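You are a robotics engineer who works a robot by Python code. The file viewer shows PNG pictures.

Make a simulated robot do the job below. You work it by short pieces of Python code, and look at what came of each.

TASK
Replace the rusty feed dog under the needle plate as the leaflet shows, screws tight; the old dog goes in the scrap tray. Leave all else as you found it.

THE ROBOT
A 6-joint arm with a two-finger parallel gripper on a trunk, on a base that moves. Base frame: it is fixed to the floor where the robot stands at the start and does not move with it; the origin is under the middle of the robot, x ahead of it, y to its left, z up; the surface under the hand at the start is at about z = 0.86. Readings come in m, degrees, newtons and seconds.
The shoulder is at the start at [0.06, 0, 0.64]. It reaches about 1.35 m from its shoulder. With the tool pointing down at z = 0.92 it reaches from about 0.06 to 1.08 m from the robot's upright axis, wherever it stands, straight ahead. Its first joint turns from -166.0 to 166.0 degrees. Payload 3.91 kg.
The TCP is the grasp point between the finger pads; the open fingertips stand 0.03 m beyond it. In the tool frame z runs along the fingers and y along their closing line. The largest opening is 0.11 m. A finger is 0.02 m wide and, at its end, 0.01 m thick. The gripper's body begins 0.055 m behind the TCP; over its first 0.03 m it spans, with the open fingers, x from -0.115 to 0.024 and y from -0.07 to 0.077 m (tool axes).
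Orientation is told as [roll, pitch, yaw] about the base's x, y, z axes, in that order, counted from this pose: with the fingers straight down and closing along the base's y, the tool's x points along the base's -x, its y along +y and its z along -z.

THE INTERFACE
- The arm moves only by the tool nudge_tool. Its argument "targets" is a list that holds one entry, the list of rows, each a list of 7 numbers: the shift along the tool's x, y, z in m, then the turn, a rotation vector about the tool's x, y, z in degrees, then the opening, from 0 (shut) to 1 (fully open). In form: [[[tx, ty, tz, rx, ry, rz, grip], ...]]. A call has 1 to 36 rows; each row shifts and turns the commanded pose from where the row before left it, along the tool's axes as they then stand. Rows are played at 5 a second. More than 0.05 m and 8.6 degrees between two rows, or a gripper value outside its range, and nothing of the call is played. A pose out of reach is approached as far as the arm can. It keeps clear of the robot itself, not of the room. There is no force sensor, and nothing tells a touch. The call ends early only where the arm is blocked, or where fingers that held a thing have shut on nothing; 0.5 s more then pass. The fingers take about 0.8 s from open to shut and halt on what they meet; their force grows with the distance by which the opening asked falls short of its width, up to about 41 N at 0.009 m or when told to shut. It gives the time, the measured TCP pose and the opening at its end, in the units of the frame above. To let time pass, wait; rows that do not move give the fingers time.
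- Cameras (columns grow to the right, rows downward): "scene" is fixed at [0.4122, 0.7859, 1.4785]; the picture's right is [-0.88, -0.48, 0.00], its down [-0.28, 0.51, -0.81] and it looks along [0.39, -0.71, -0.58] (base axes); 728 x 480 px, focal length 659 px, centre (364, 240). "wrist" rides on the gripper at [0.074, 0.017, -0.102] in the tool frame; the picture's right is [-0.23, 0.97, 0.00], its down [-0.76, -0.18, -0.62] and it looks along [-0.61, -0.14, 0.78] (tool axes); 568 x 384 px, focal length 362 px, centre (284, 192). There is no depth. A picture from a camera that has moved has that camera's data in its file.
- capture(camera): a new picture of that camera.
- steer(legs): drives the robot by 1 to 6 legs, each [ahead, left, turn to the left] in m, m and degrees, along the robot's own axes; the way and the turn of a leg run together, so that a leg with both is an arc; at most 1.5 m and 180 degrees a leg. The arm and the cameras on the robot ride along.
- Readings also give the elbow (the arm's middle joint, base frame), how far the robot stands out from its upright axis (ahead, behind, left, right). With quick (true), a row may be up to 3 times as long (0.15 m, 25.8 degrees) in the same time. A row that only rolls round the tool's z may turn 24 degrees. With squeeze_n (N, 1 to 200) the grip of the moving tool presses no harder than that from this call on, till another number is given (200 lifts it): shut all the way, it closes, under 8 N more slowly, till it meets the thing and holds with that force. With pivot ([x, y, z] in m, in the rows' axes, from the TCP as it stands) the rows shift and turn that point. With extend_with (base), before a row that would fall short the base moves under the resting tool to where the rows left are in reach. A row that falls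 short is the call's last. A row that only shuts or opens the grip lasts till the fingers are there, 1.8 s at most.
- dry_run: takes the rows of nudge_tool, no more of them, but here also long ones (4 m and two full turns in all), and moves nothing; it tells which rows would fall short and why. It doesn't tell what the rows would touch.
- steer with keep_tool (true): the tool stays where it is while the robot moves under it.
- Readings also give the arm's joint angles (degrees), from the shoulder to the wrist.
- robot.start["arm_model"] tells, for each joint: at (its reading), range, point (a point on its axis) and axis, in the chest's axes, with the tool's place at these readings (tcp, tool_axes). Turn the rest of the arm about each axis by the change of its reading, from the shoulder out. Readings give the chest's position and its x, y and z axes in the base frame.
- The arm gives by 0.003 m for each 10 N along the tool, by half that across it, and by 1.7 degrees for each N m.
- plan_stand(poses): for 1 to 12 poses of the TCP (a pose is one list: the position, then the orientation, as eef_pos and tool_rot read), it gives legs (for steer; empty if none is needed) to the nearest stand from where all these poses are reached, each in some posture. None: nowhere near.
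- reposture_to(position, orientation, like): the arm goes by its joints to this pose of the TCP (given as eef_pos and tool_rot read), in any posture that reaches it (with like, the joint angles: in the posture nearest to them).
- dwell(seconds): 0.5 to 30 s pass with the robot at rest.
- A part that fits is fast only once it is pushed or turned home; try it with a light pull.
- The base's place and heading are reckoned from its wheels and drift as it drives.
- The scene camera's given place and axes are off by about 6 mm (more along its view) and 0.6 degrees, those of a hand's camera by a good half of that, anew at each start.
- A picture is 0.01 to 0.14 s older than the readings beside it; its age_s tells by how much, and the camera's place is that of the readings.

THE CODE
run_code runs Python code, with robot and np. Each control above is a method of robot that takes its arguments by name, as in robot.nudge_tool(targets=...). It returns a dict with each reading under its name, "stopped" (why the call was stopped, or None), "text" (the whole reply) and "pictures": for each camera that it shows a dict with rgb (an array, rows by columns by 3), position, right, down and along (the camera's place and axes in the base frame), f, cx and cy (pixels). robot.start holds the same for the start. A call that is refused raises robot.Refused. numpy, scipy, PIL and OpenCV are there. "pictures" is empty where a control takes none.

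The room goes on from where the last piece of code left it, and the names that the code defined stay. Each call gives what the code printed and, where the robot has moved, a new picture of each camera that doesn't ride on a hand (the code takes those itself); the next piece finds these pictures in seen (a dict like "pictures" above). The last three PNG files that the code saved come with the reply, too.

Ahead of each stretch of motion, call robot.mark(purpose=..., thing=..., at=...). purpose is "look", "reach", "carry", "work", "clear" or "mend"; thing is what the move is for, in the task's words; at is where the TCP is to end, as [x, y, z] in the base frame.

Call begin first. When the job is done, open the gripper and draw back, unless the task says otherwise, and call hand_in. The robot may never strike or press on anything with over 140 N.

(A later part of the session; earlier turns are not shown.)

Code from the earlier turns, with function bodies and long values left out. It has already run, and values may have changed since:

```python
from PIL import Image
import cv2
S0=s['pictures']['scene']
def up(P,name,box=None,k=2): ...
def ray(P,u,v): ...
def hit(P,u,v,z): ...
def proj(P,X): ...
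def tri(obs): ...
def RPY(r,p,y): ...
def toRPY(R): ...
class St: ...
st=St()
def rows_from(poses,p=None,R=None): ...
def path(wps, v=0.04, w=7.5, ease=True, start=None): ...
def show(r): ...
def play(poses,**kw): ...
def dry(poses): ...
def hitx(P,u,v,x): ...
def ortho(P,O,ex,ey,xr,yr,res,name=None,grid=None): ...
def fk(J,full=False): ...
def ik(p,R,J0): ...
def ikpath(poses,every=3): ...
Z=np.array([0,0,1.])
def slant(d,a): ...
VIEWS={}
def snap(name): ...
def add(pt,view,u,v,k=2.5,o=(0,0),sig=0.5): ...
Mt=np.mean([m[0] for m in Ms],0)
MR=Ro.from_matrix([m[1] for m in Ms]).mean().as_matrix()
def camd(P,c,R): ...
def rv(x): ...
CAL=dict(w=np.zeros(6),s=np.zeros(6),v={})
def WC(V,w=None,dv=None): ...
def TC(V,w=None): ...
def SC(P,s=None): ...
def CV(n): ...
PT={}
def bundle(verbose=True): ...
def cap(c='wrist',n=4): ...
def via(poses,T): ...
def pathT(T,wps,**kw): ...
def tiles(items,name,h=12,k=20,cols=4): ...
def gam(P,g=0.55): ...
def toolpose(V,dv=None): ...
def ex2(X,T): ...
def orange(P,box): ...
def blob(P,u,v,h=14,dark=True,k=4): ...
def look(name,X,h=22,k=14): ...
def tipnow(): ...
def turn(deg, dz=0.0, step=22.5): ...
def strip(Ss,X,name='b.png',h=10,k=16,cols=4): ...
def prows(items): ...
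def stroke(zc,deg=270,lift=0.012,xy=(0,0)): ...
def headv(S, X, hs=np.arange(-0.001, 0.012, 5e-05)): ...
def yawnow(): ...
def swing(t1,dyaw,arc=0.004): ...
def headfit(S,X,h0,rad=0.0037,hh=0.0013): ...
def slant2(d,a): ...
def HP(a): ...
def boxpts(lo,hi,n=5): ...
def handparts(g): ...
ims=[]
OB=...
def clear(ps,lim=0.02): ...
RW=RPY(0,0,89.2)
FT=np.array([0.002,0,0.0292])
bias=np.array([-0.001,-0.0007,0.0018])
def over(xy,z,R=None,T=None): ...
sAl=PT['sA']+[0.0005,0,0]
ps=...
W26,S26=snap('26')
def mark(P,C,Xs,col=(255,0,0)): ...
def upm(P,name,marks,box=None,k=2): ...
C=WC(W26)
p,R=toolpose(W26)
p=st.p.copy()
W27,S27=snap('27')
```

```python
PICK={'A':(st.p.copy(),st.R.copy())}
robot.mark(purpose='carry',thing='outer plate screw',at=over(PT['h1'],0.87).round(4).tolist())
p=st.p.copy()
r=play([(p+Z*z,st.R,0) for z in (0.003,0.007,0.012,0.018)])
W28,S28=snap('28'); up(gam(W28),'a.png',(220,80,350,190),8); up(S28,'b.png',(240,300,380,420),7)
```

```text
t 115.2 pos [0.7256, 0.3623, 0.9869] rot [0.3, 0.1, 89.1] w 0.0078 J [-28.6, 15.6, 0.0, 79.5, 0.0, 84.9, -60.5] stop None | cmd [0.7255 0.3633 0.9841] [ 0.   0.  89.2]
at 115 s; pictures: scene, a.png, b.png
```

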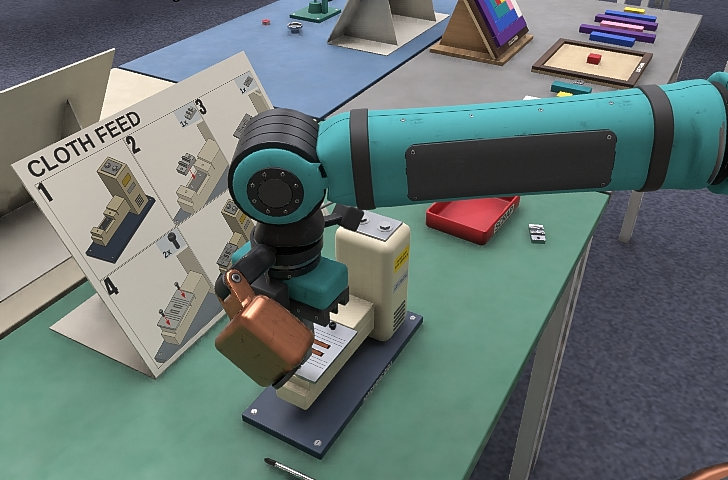

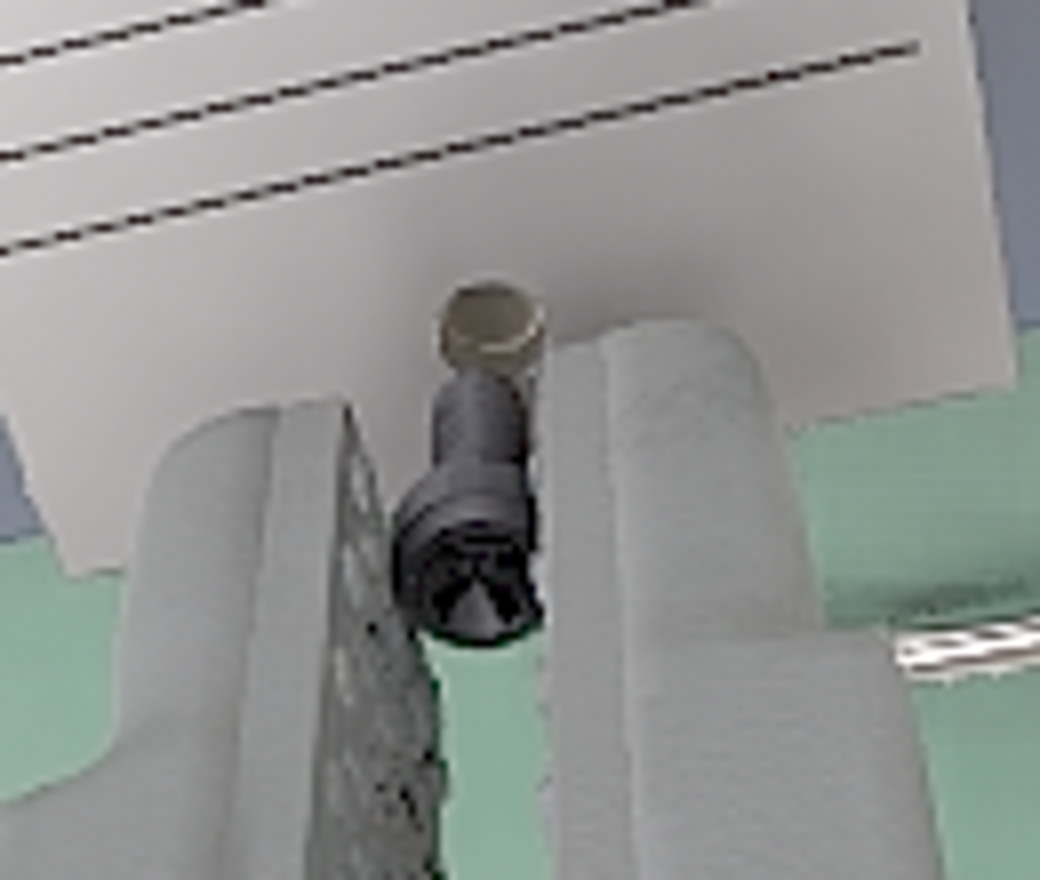

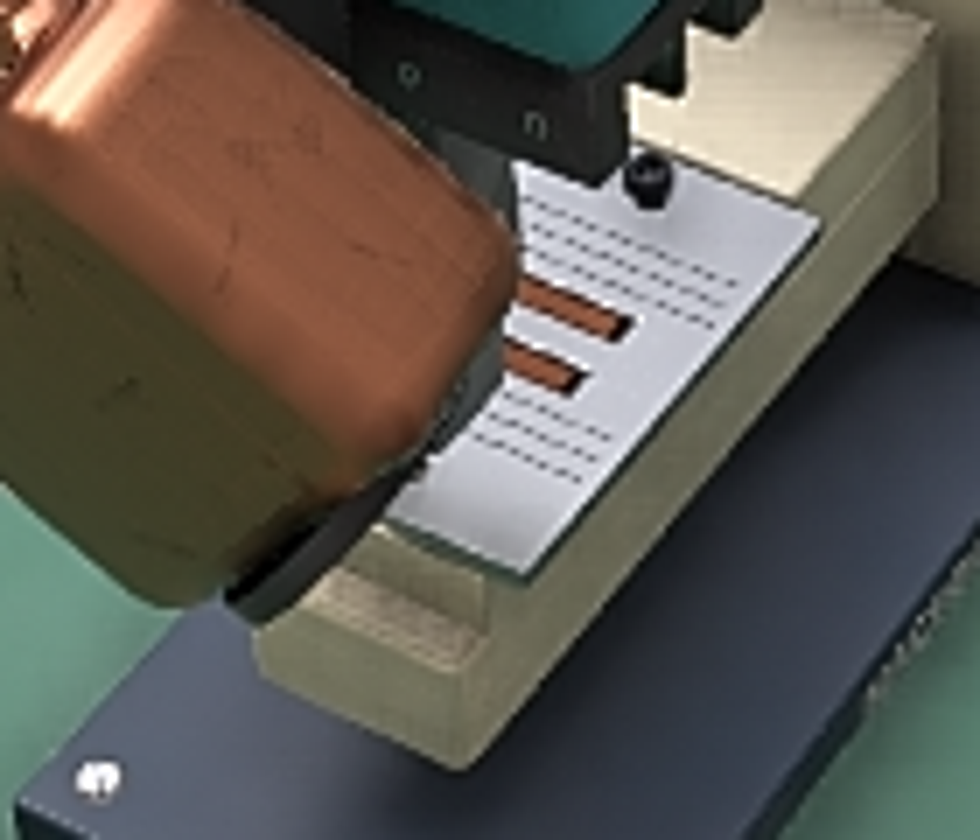

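```python
T=TC(W28); ht=hit(T,220+473/8,80+578/8,0.0237); print('head top',ht)
for z in (0.034,0.036,0.038,0.040): print(z,hit(T,220+483/8,80+402/8,z))
p,R=toolpose(W28); print(p, hit(WC(W28),220+492/8,80+330/8,0.9375),hit(WC(W28),220+440/8,80+335/8,0.9375))
ST=np.array([ht[0],ht[1],0.037])
ps=path([(st.p+[-0.004,0.03,0.002],None,0),(over(PT['h1'],0.892,T=ST),None,0),(over(PT['h1'],0.8745,T=ST),None,0)]); clear(ps)
r=play(ps)
W29,S29=snap('29'); C=WC(W29); p,R=toolpose(W29); print(p+R@ST)
upm(gam(W29),'a.png',mark(W29,C,[PT['h1']])+mark(W29,C,[np.r_[(p+R@ST)[:2],PT['h1'][2]],p+R@ST],(0,255,0)),(250,100,310,170),14)
```

```text
head top [ 0.0021 -0.0004  0.0237]
0.034 [0.0057 0.001  0.034 ]
0.036 [0.0047 0.0007 0.036 ]
0.038 [0.0036 0.0005 0.038 ]
0.04 [0.0025 0.0002 0.04  ]
[0.7244 0.3629 0.9862] [0.7236 0.3607 0.9375] [0.7265 0.3603 0.9375]
clear {('f1', 'arm'): (0.0188, 0), ('f2', 'arm'): (0.0188, 0)}
t 117.5 pos [0.6675, 0.6247, 0.9121] rot [0.3, 0.2, 89.1] w 0.0078 J [-45.8, 27.9, 0.0, 69.0, 0.0, 83.1, -43.3] stop None | cmd [0.6688 0.6254 0.9097] [ 0.   0.  89.2]
[0.6677 0.6241 0.8755]
at 117 s; pictures: scene, a.png
```

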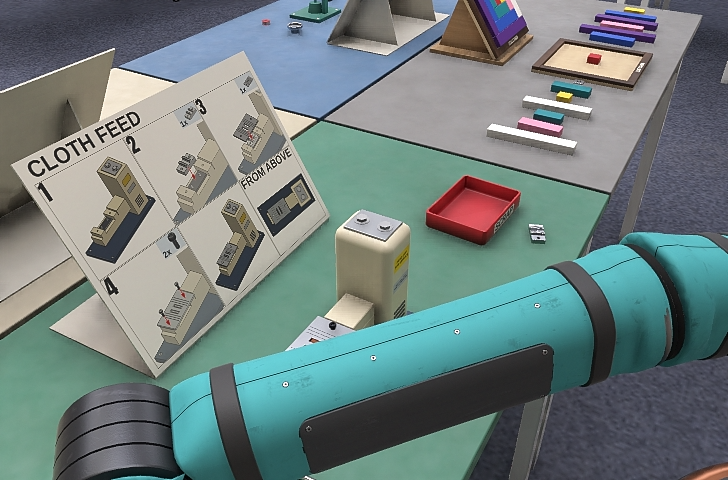

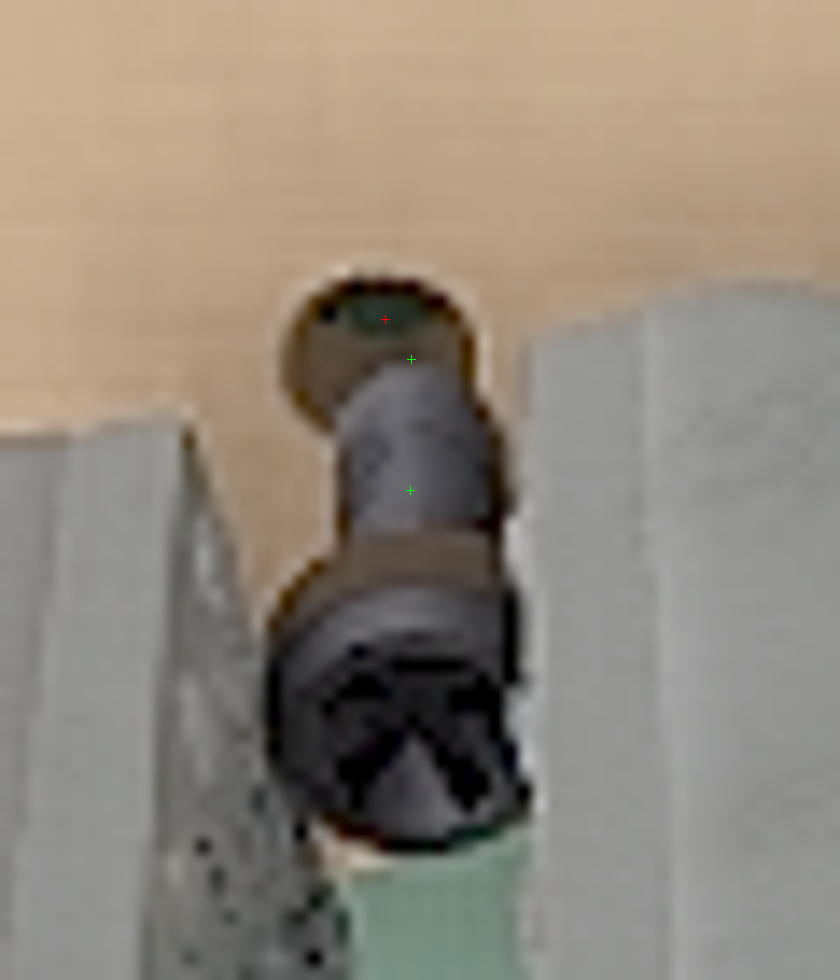

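```python
def px(u,v,o=(250,100),k=14): return o[0]+u/k,o[1]+v/k
ST=hit(T,*px(420,425),0.0388); hl=hit(C,*px(378,360),PT['h1'][2]); e=hl-(p+R@ST); print(ST,hl,e)
r=play([(st.p+[e[0],e[1],-0.0048],st.R,0)])
def holeview(name,zh,ST_,fn='a.png'):
    W,S=snap(name); C=WC(W); p,R=toolpose(W); t=p+R@ST_; print('end',t)
    upm(gam(W),fn,mark(W,C,[np.r_[t[:2],zh],t],(0,255,0)),(250,100,310,170),14); return W,C,t
W,C,t=holeview('30',PT['h1'][2],ST)
```

```text
[0.0031 0.0002 0.0388] [0.6687 0.6239 0.8674] [ 0.0016  0.0008 -0.0063]
t 118.0 pos [0.6708, 0.6262, 0.9072] rot [0.2, 0.1, 89.2] w 0.0078 J [-45.7, 28.2, 0.0, 69.1, 0.0, 82.7, -43.4] stop None | cmd [0.6704 0.6262 0.9049] [ 0.   0.  89.2]
end [0.6693 0.6231 0.8675]
at 118 s; pictures: scene, a.png
```

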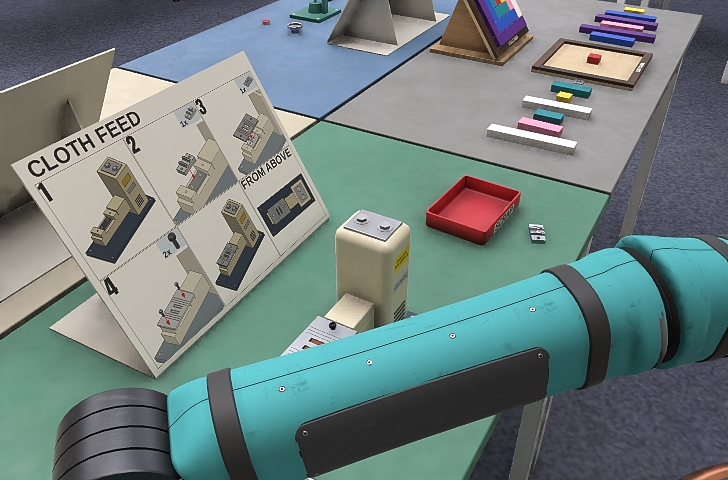

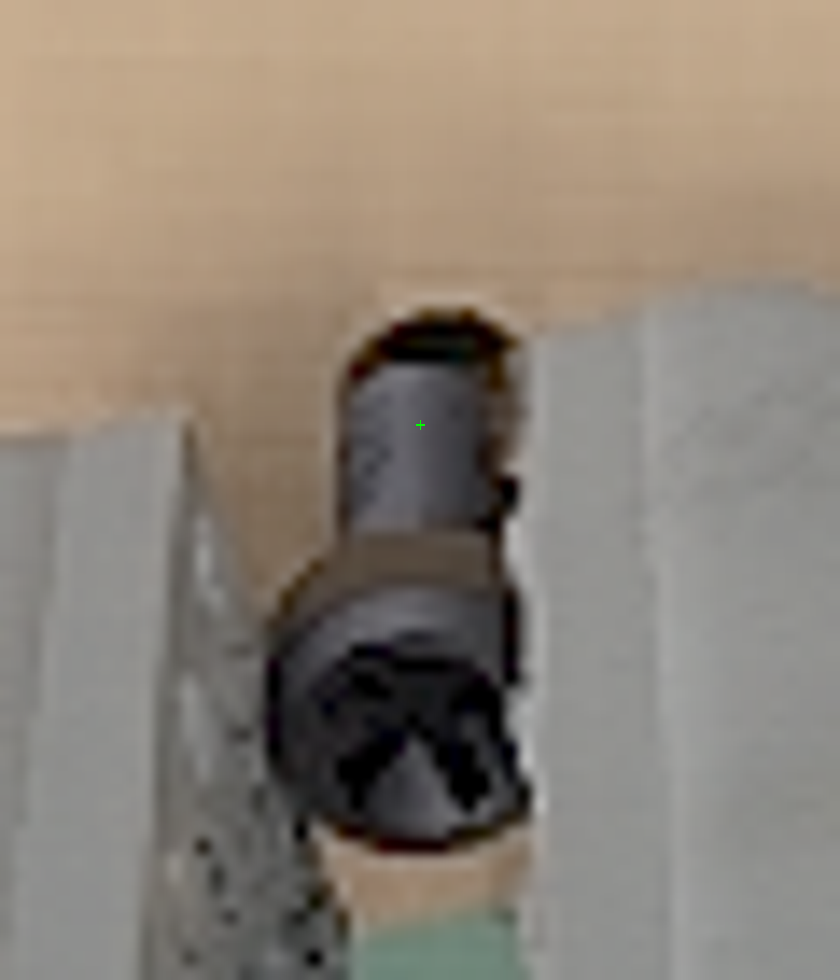

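```python
p=st.p+[-0.0004,0,0]
r=play([(p-Z*z,st.R,0) for z in (0.001,0.004,0.0078)])
W,C,t=holeview('31',PT['h1'][2],ST)
```

```text
t 118.9 pos [0.669, 0.6248, 0.9004] rot [0.3, 0.2, 89.1] w 0.0078 J [-45.8, 28.2, 0.0, 69.8, -0.1, 82.0, -43.3] stop None | cmd [0.67   0.6262 0.8971] [ 0.   0.  89.2]
end [0.6679 0.6223 0.8613]
at 119 s; pictures: scene, a.png
```

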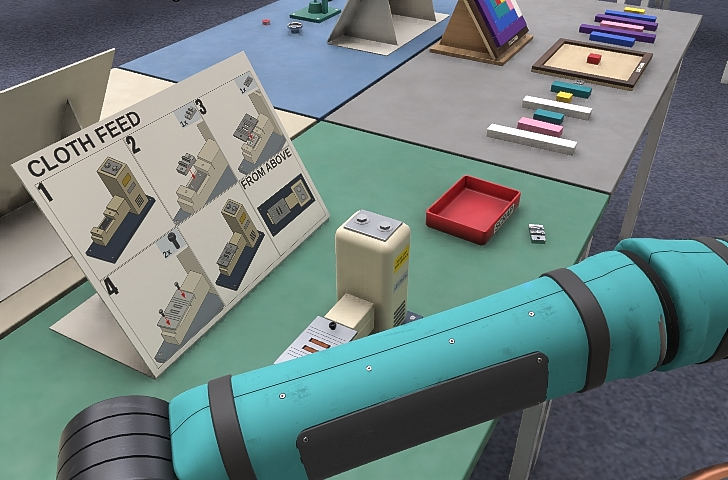

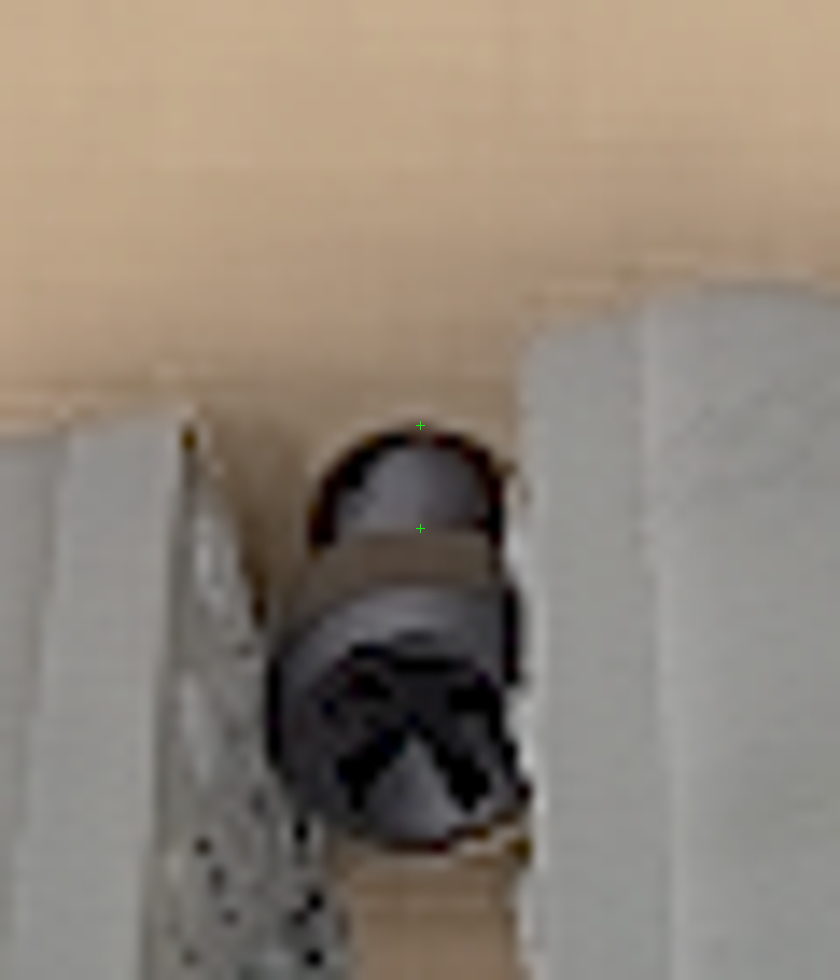

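```python
PARK={'A':(st.p.copy(),st.R.copy())}
robot.mark(purpose='clear',thing='outer plate screw',at=(st.p+Z*0.015).round(4).tolist())
r=play([(st.p,st.R,0.2),(st.p+Z*0.015,st.R,0.2)])
W32,_=snap('32'); up(gam(W32),'b.png',(220,60,350,190),6)
bias=np.array([-0.001,-0.0007,0.002])
robot.mark(purpose='reach',thing='inner plate screw',at=over(PT['sB'],0.9388).round(4).tolist())
ps=path([(over([0.70,0.45],0.962),RW,0.2),(over(PT['sB']+[0,0.01,0],0.966),RW,0.2),(over(PT['sB'],0.951),RW,0.2)]); clear(ps)
r=play(ps)
W33,S33=snap('33'); C=WC(W33); p,R=toolpose(W33); print(p+R@FT)
upm(W33,'a.png',mark(W33,C,[PT['c3'],PT['c4'],PT['sB']+Z*0.0032]),k=2.5)
```

```text
t 120.1 pos [0.6691, 0.6259, 0.9138] rot [-0.2, 0.0, 89.2] w 0.0221 J [-45.8, 27.9, 0.0, 68.8, -0.2, 83.0, -43.3] stop None | cmd [0.67   0.6262 0.9121] [ 0.   0.  89.2]
clear {('f1', 'arm'): (0.0117, 10), ('f2', 'arm'): (0.0117, 10)}
t 122.9 pos [0.7229, 0.2897, 0.9805] rot [-0.2, 0.0, 89.2] w 0.0221 J [-23.7, 12.2, 0.0, 84.8, -0.2, 82.7, -65.4] stop None | cmd [0.724  0.2912 0.9782] [ 0.   0.  89.2]
[0.7226 0.2891 0.9512]
at 123 s; pictures: scene, b.png, a.png
```

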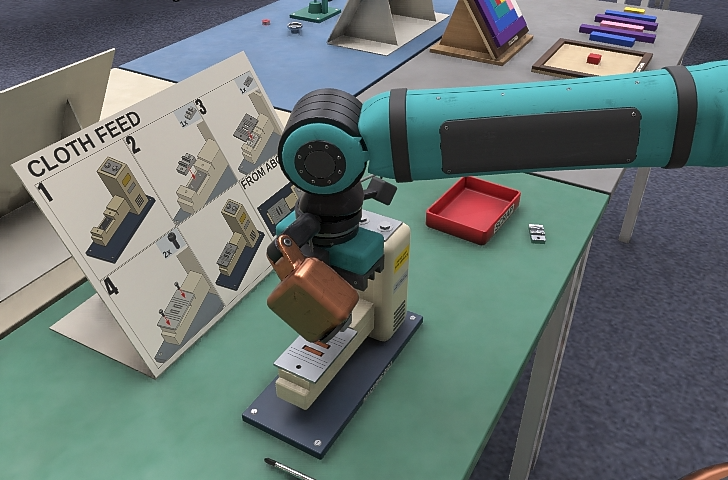

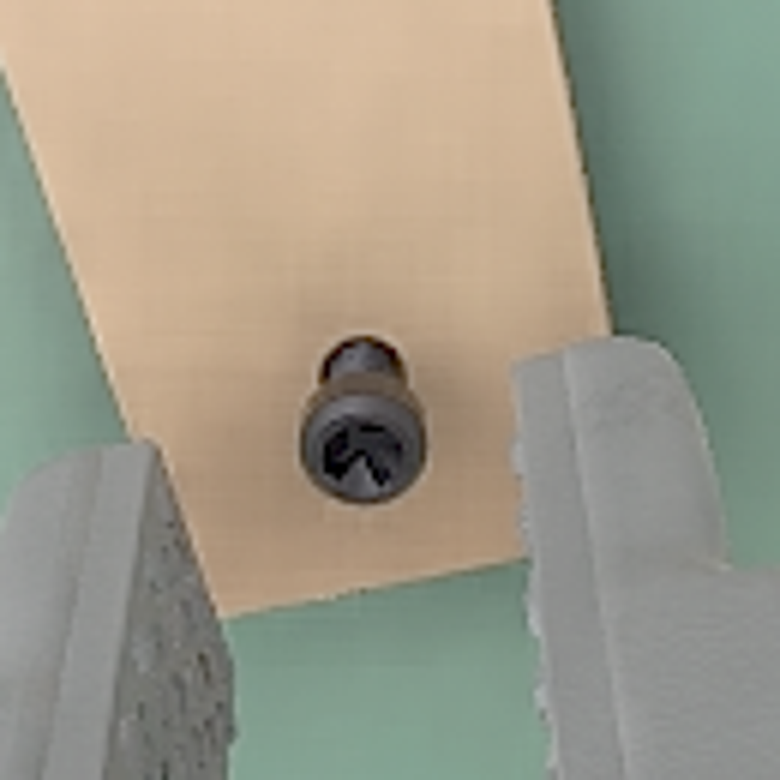

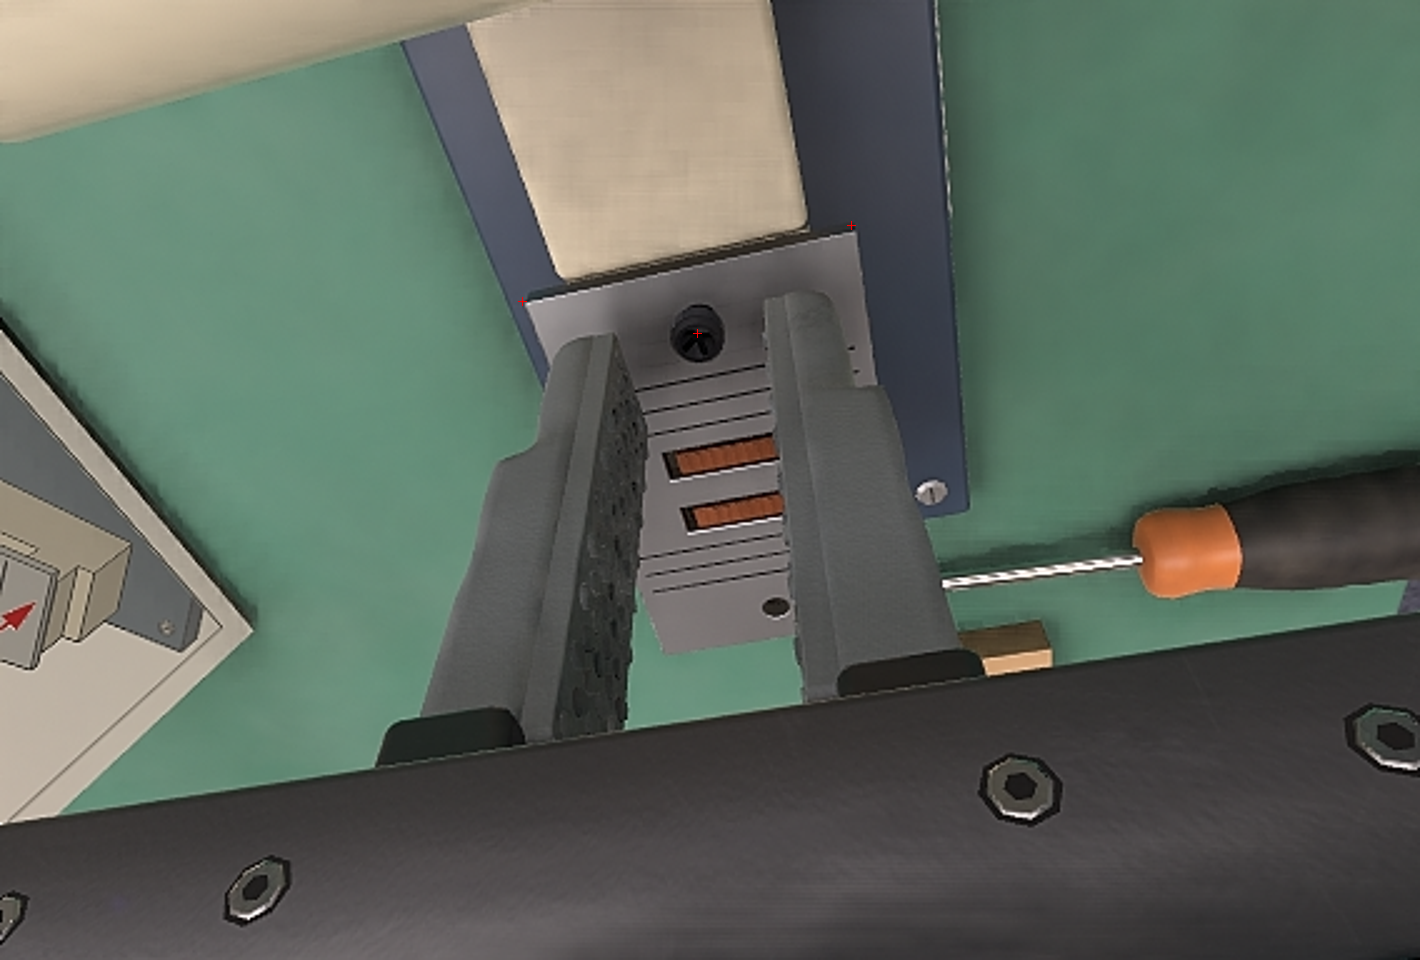

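```python
p=st.p+[0.0004,-0.0005,0]
r=play([(p-Z*0.007,st.R,0.17),(p-Z*0.0123,st.R,0.14),(p-Z*0.0123,st.R,0)],squeeze_n=12)
W34,S34=snap('34'); PICK['B']=(st.p.copy(),st.R.copy())
if 0.007<r['grip_width']<0.009:
    robot.mark(purpose='carry',thing='inner plate screw',at=over(PT['h2'],0.87).round(4).tolist())
    p=st.p.copy(); r=play([(p+Z*z,st.R,0) for z in (0.003,0.007,0.012,0.019)])
W35,S35=snap('35'); up(gam(W35),'a.png',(250,100,310,170),14); up(W35,'b.png',k=2)
```

```text
t 124.3 pos [0.7227, 0.2903, 0.9693] rot [0.2, 0.2, 89.2] w 0.008 J [-23.7, 12.4, 0.0, 85.7, -0.3, 81.9, -65.4] stop None | cmd [0.7244 0.2907 0.9659] [ 0.   0.  89.2]
t 125.6 pos [0.7241, 0.2909, 0.9882] rot [0.2, 0.2, 89.2] w 0.0079 J [-23.7, 12.3, 0.0, 83.9, -0.3, 83.8, -65.4] stop None | cmd [0.7244 0.2907 0.9849] [ 0.   0.  89.2]
at 126 s; pictures: scene, a.png, b.png
```

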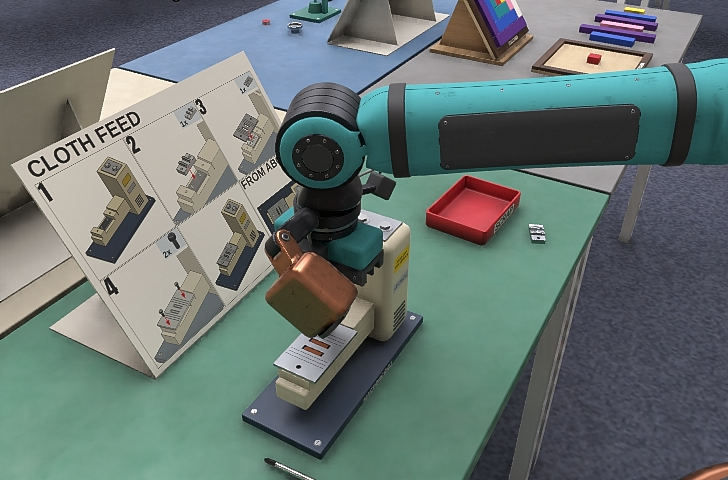

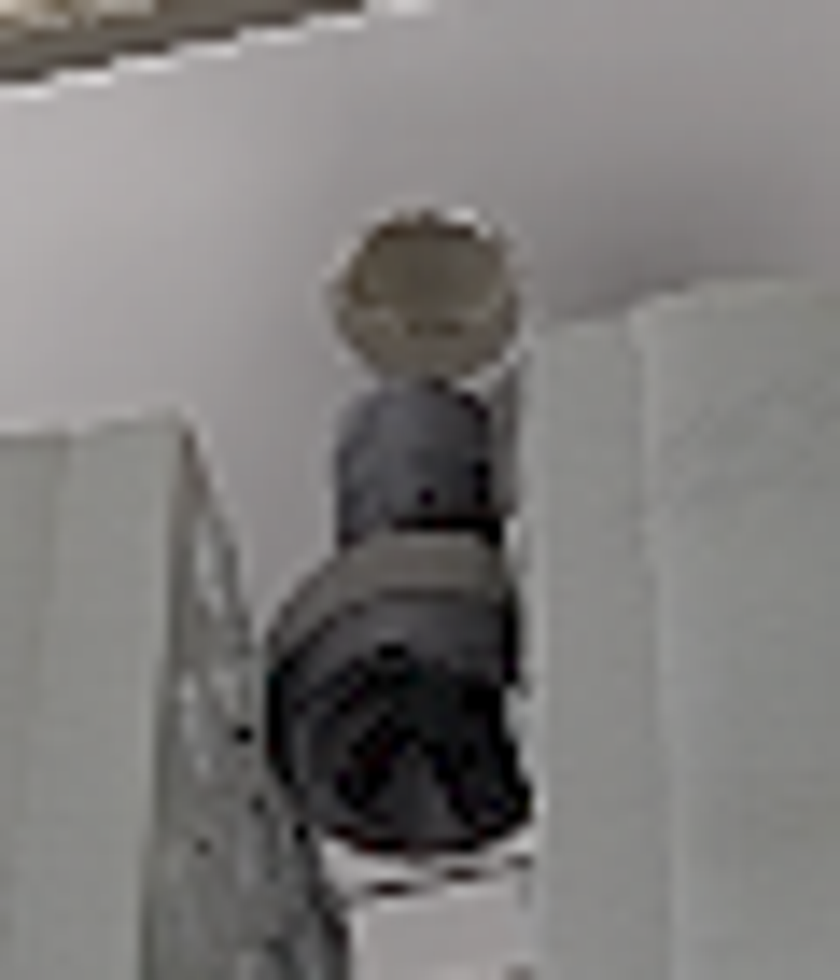

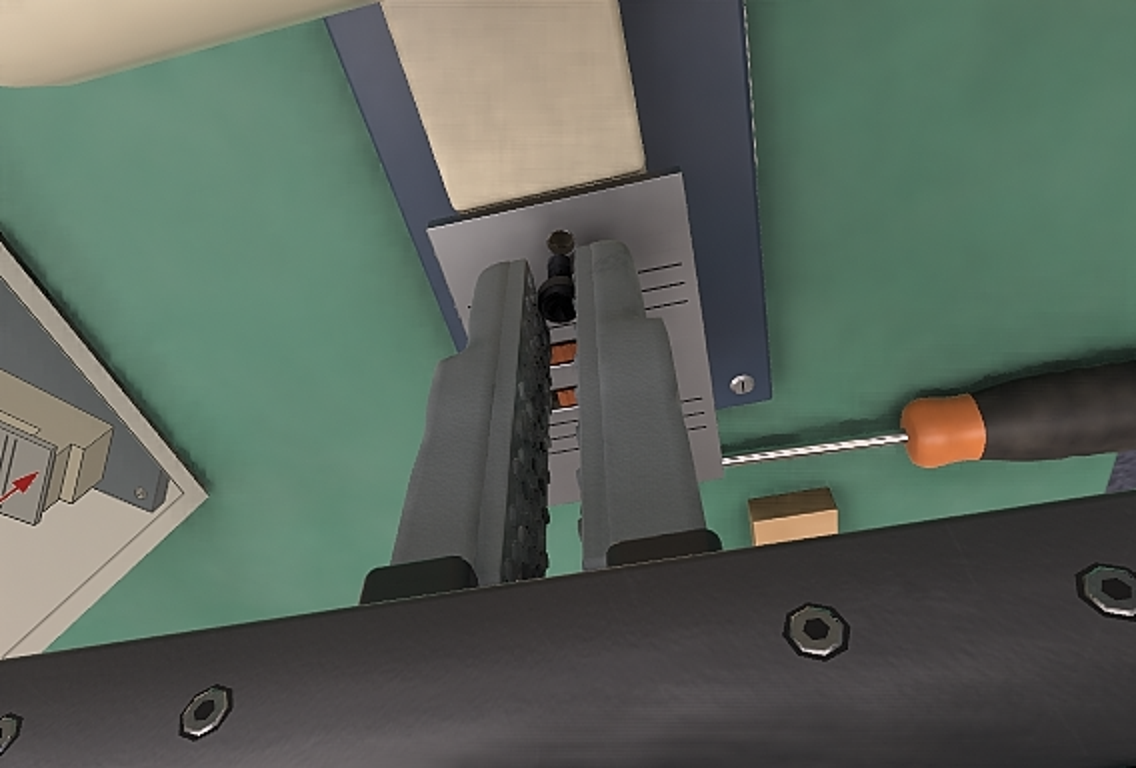

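```python
STb=hit(T,*px(417,440),0.0388); print(STb)
pb=PARK['A'][0]+np.r_[(PT['h2']-PT['h1'])[:2],0]-RW@(STb-ST)
ps=path([(st.p+[-0.006,0.10,0.004],None,0),(pb+Z*0.03,None,0),(pb+Z*0.0095,None,0)]); clear(ps)
r=play(ps)
W,C,t=holeview('36',PT['h1'][2],STb)
```

```text
[ 0.0027 -0.      0.0388]
clear {('f1', 'arm'): (0.0191, 0), ('f2', 'arm'): (0.0191, 0), ('f1', 'table'): (0.0176, 9), ('f2', 'table'): (0.0176, 9)}
t 128.0 pos [0.6687, 0.5894, 0.9084] rot [0.1, 0.4, 89.0] w 0.0079 J [-44.2, 25.4, 0.0, 73.4, -0.3, 81.3, -44.9] stop None | cmd [0.6693 0.5908 0.9066] [ 0.   0.  89.2]
end [0.6677 0.5863 0.8705]
at 128 s; pictures: scene, a.png
```

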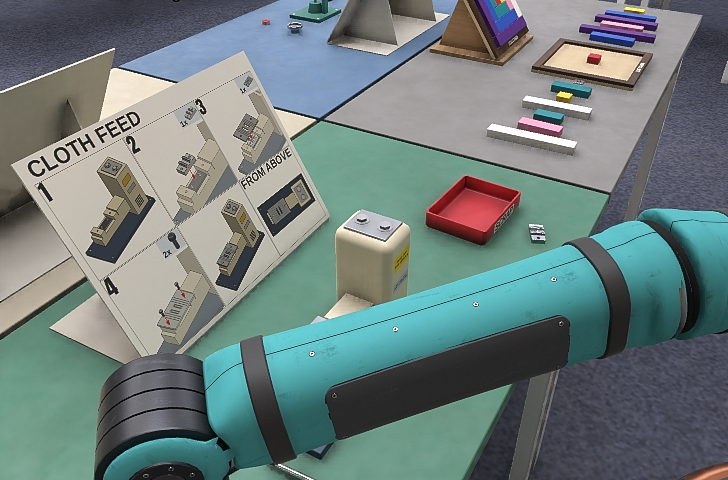

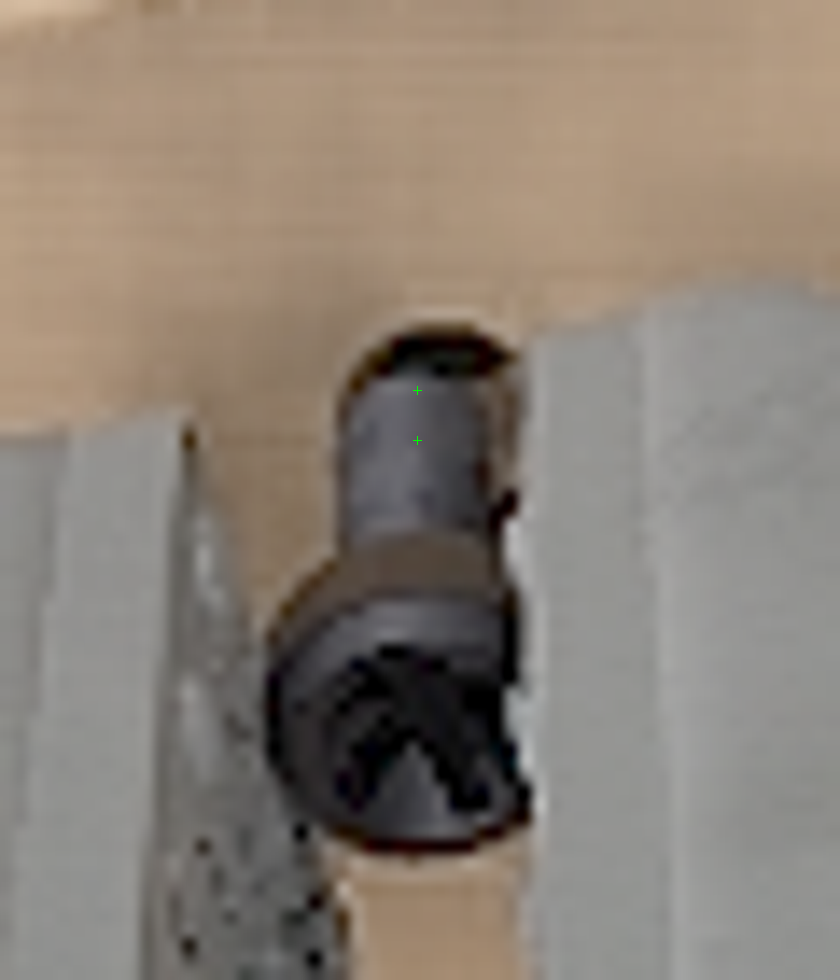

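```python
p=st.p+[-0.0004,0.0003,0]
r=play([(p-Z*z,st.R,0) for z in (0.0012,0.005,0.0094)])
W,C,t=holeview('37',PT['h1'][2],STb)
```

```text
t 129.0 pos [0.6682, 0.5903, 0.9007] rot [0.0, 0.4, 89.3] w 0.0079 J [-44.2, 25.5, 0.0, 74.1, -0.3, 80.5, -44.9] stop None | cmd [0.6689 0.5911 0.8972] [ 0.   0.  89.2]
end [0.6678 0.5883 0.8619]
at 129 s; pictures: scene, a.png
```

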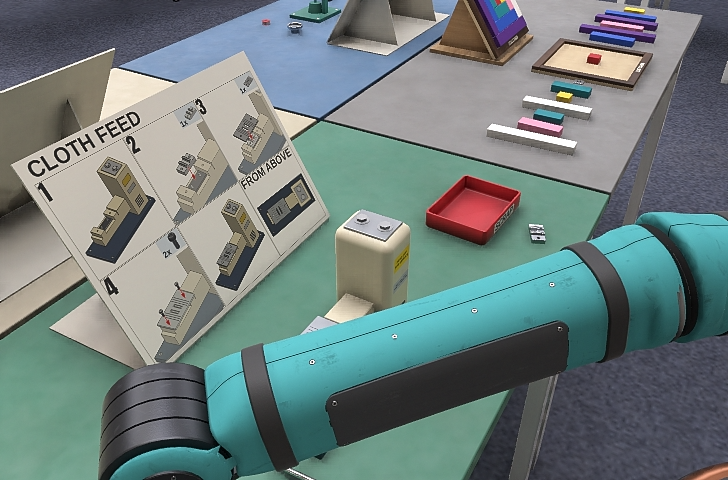

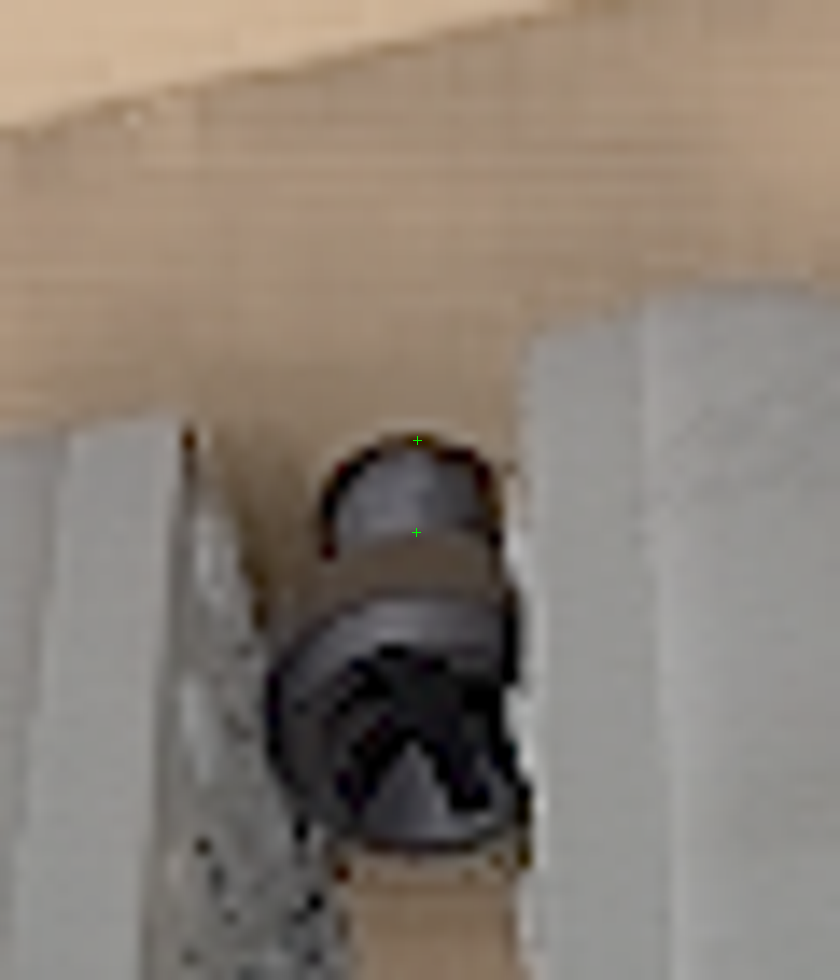

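```python
PARK['B']=(st.p.copy(),st.R.copy())
robot.mark(purpose='clear',thing='inner plate screw',at=(st.p+Z*0.015).round(4).tolist())
r=play([(st.p,st.R,0.2),(st.p+Z*0.015,st.R,0.2)])
W38,_=snap('38'); up(gam(W38),'b.png',(200,40,380,240),5)
PC=(PT['sA']+PT['sB'])/2; F0=np.array([0,0,0.0292]); bias=np.array([-0.001,-0.0004,0.0025])
robot.mark(purpose='reach',thing='needle plate',at=over(PC,0.929,T=F0).round(4).tolist())
ps=path([(over([0.70,0.45],0.96,T=F0),RW,0.5),(over(PC+[0,0.012,0],0.964,T=F0),RW,0.64),(over(PC,0.945,T=F0),RW,0.64)])
ps+=[(over(PC,0.935,T=F0),RW,0.64),(over(PC,0.929,T=F0),RW,0.64)]; clear(ps)
r=play(ps)
W39,S39=snap('39'); C=WC(W39); p,R=toolpose(W39); print(p+R@F0)
upm(W39,'a.png',mark(W39,C,[PT[n] for n in ('c1','c2','c3','c4','sl1','sl2','sl3','sl4')]),k=2.5)
```

```text
t 130.2 pos [0.6689, 0.591, 0.9139] rot [0.1, 0.4, 89.3] w 0.022 J [-44.3, 25.4, 0.0, 72.8, -0.3, 81.9, -44.9] stop None | cmd [0.6689 0.5911 0.9122] [ 0.   0.  89.2]
clear {('f1', 'arm'): (0.0056, 10), ('f2', 'arm'): (0.0066, 10), ('cam', 'col'): (0.0187, 10)}
t 132.9 pos [0.7237, 0.3249, 0.9573] rot [-0.2, 0.3, 89.3] w 0.0701 J [-26.2, 13.7, 0.0, 85.1, -0.4, 80.9, -63.0] stop None | cmd [0.7245 0.3249 0.9557] [ 0.   0.  89.2]
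[0.7224 0.3248 0.9291]
at 133 s; pictures: scene, b.png, a.png
```

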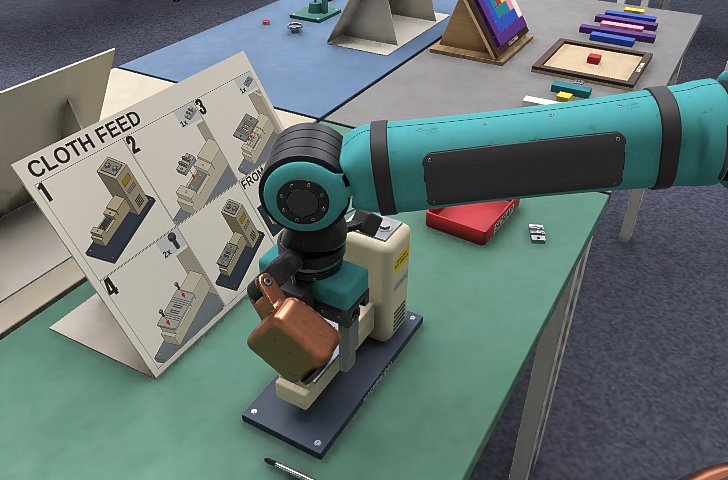

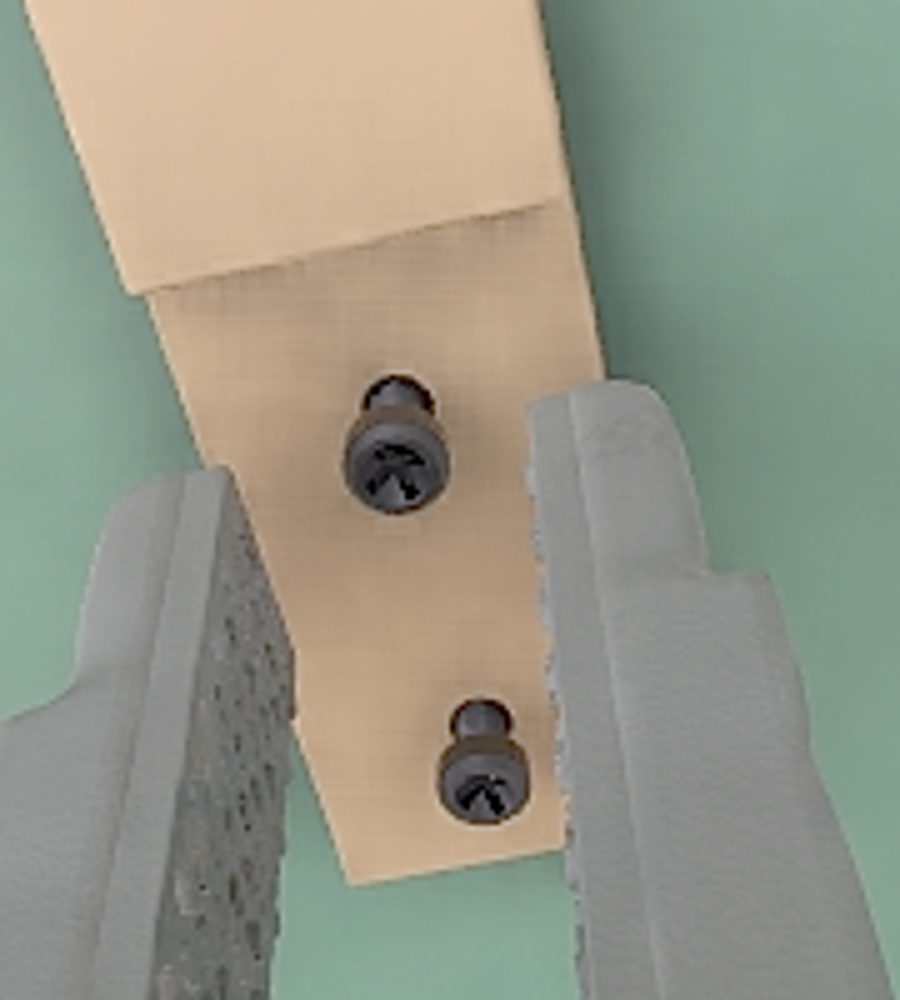

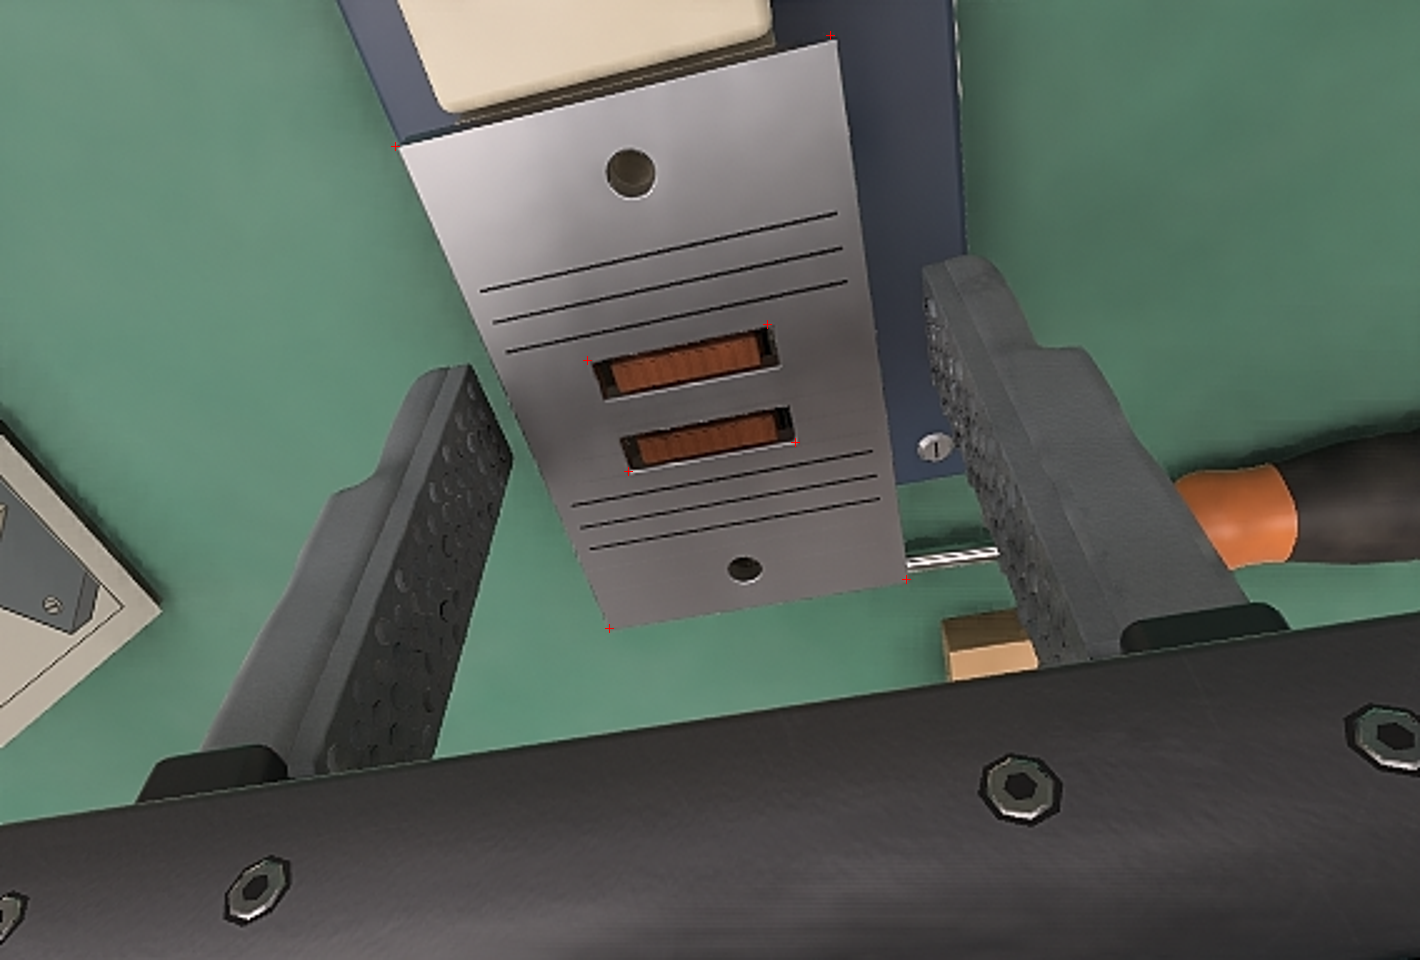

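```python
W39['rgb']=cap(n=8)['rgb']
p=st.p+[0.0005,0,0]
r=play([(p,st.R,0.6),(p,st.R,0)],squeeze_n=20)
W40,S40=snap('40'); W40['rgb']=cap(n=8)['rgb']; PICK['P']=(st.p.copy(),st.R.copy())
RC=np.array([0.6662,0.5212,0.8726])
if 0.052<r['grip_width']<0.058:
    robot.mark(purpose='carry',thing='needle plate',at=over(RC,0.867,T=F0).round(4).tolist())
    p=st.p.copy(); r=play([(p+Z*z,st.R,0) for z in (0.003,0.008,0.016,0.026)])
W41,S41=snap('41'); up(W40,'a.png',k=2); up(W41,'b.png',k=2)
```

```text
t 134.0 pos [0.7247, 0.3256, 0.9581] rot [-0.1, 0.4, 89.2] w 0.0557 J [-26.2, 13.9, 0.0, 84.9, -0.4, 81.1, -63.0] stop None | cmd [0.725  0.3249 0.9557] [ 0.   0.  89.2]
t 135.5 pos [0.7254, 0.3253, 0.984] rot [0.0, 0.4, 89.3] w 0.0559 J [-26.2, 13.8, 0.0, 82.3, -0.4, 83.9, -63.0] stop None | cmd [0.725  0.3249 0.9817] [ 0.   0.  89.2]
at 135 s; pictures: scene, a.png, b.png
```

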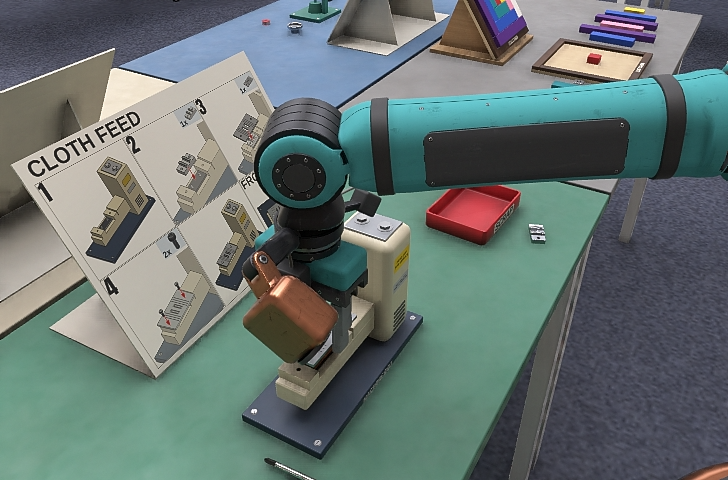

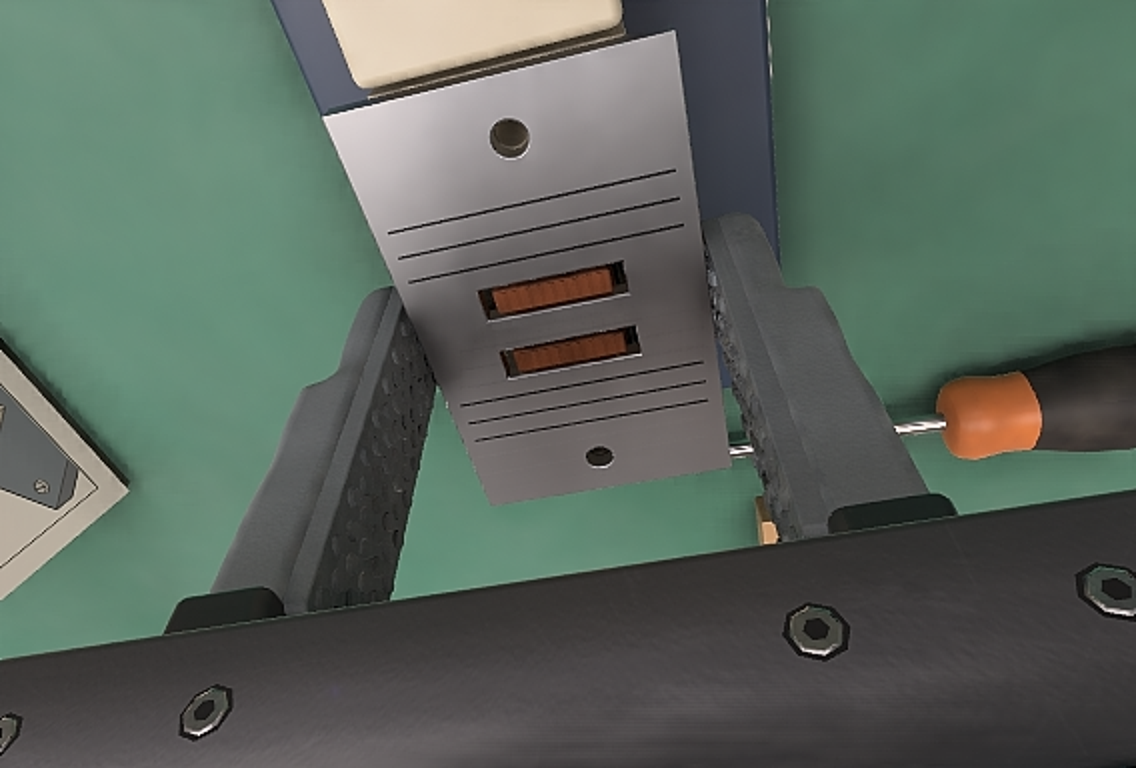

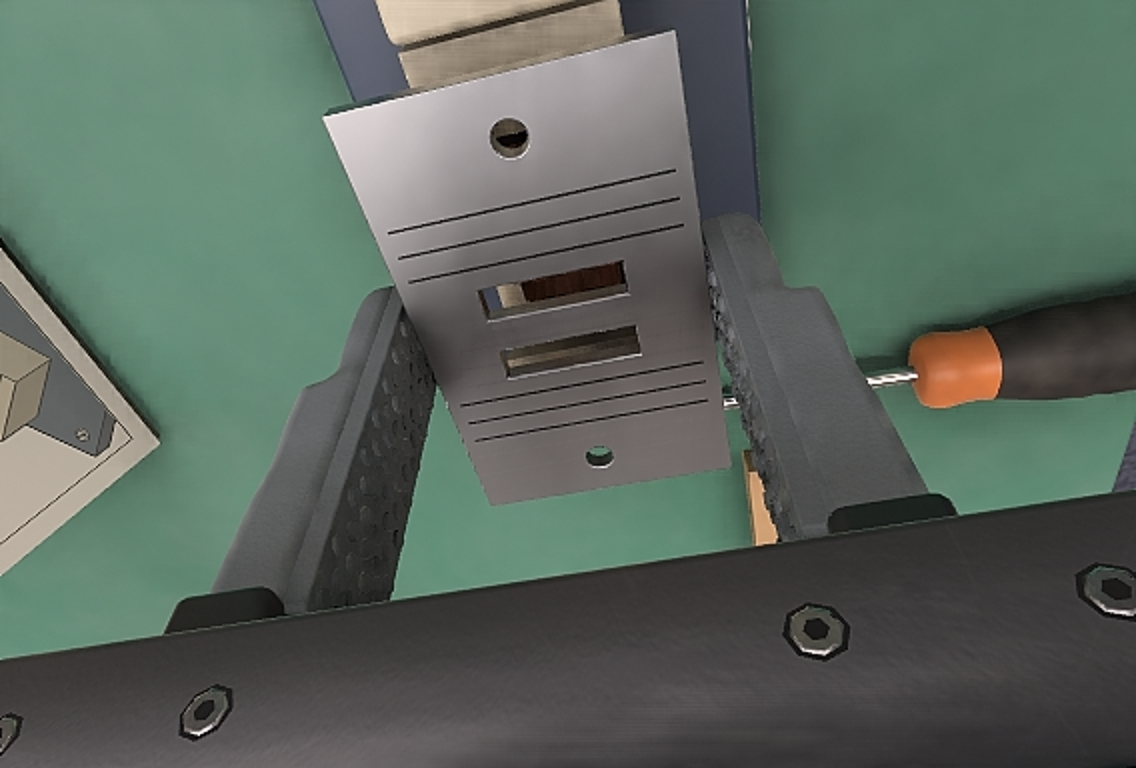

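```python
pr=np.array([0.6675,0.520,0.8938])
ps=path([(st.p+[-0.015,0.105,0.0],None,0),(pr+[0,-0.004,0.035],None,0),(pr+Z*0.006,None,0)])+[(pr+Z*0.002,RW,0),(pr,RW,0)]; clear(ps)
r=play(ps)
W42,S42=snap('42'); up(W42,'a.png',k=2)
```

```text
clear {('f1', 'arm'): (0.0152, 0), ('f2', 'arm'): (0.0152, 0), ('f1', 'table'): (0.0048, 9), ('f2', 'table'): (0.0048, 9)}
t 137.7 pos [0.6663, 0.52, 0.8976] rot [-0.1, 0.4, 89.2] w 0.0556 J [-40.7, 20.4, 0.0, 82.1, -0.4, 77.5, -48.4] stop None | cmd [0.6675 0.52   0.8938] [ 0.   0.  89.2]
at 138 s; pictures: scene, a.png
```

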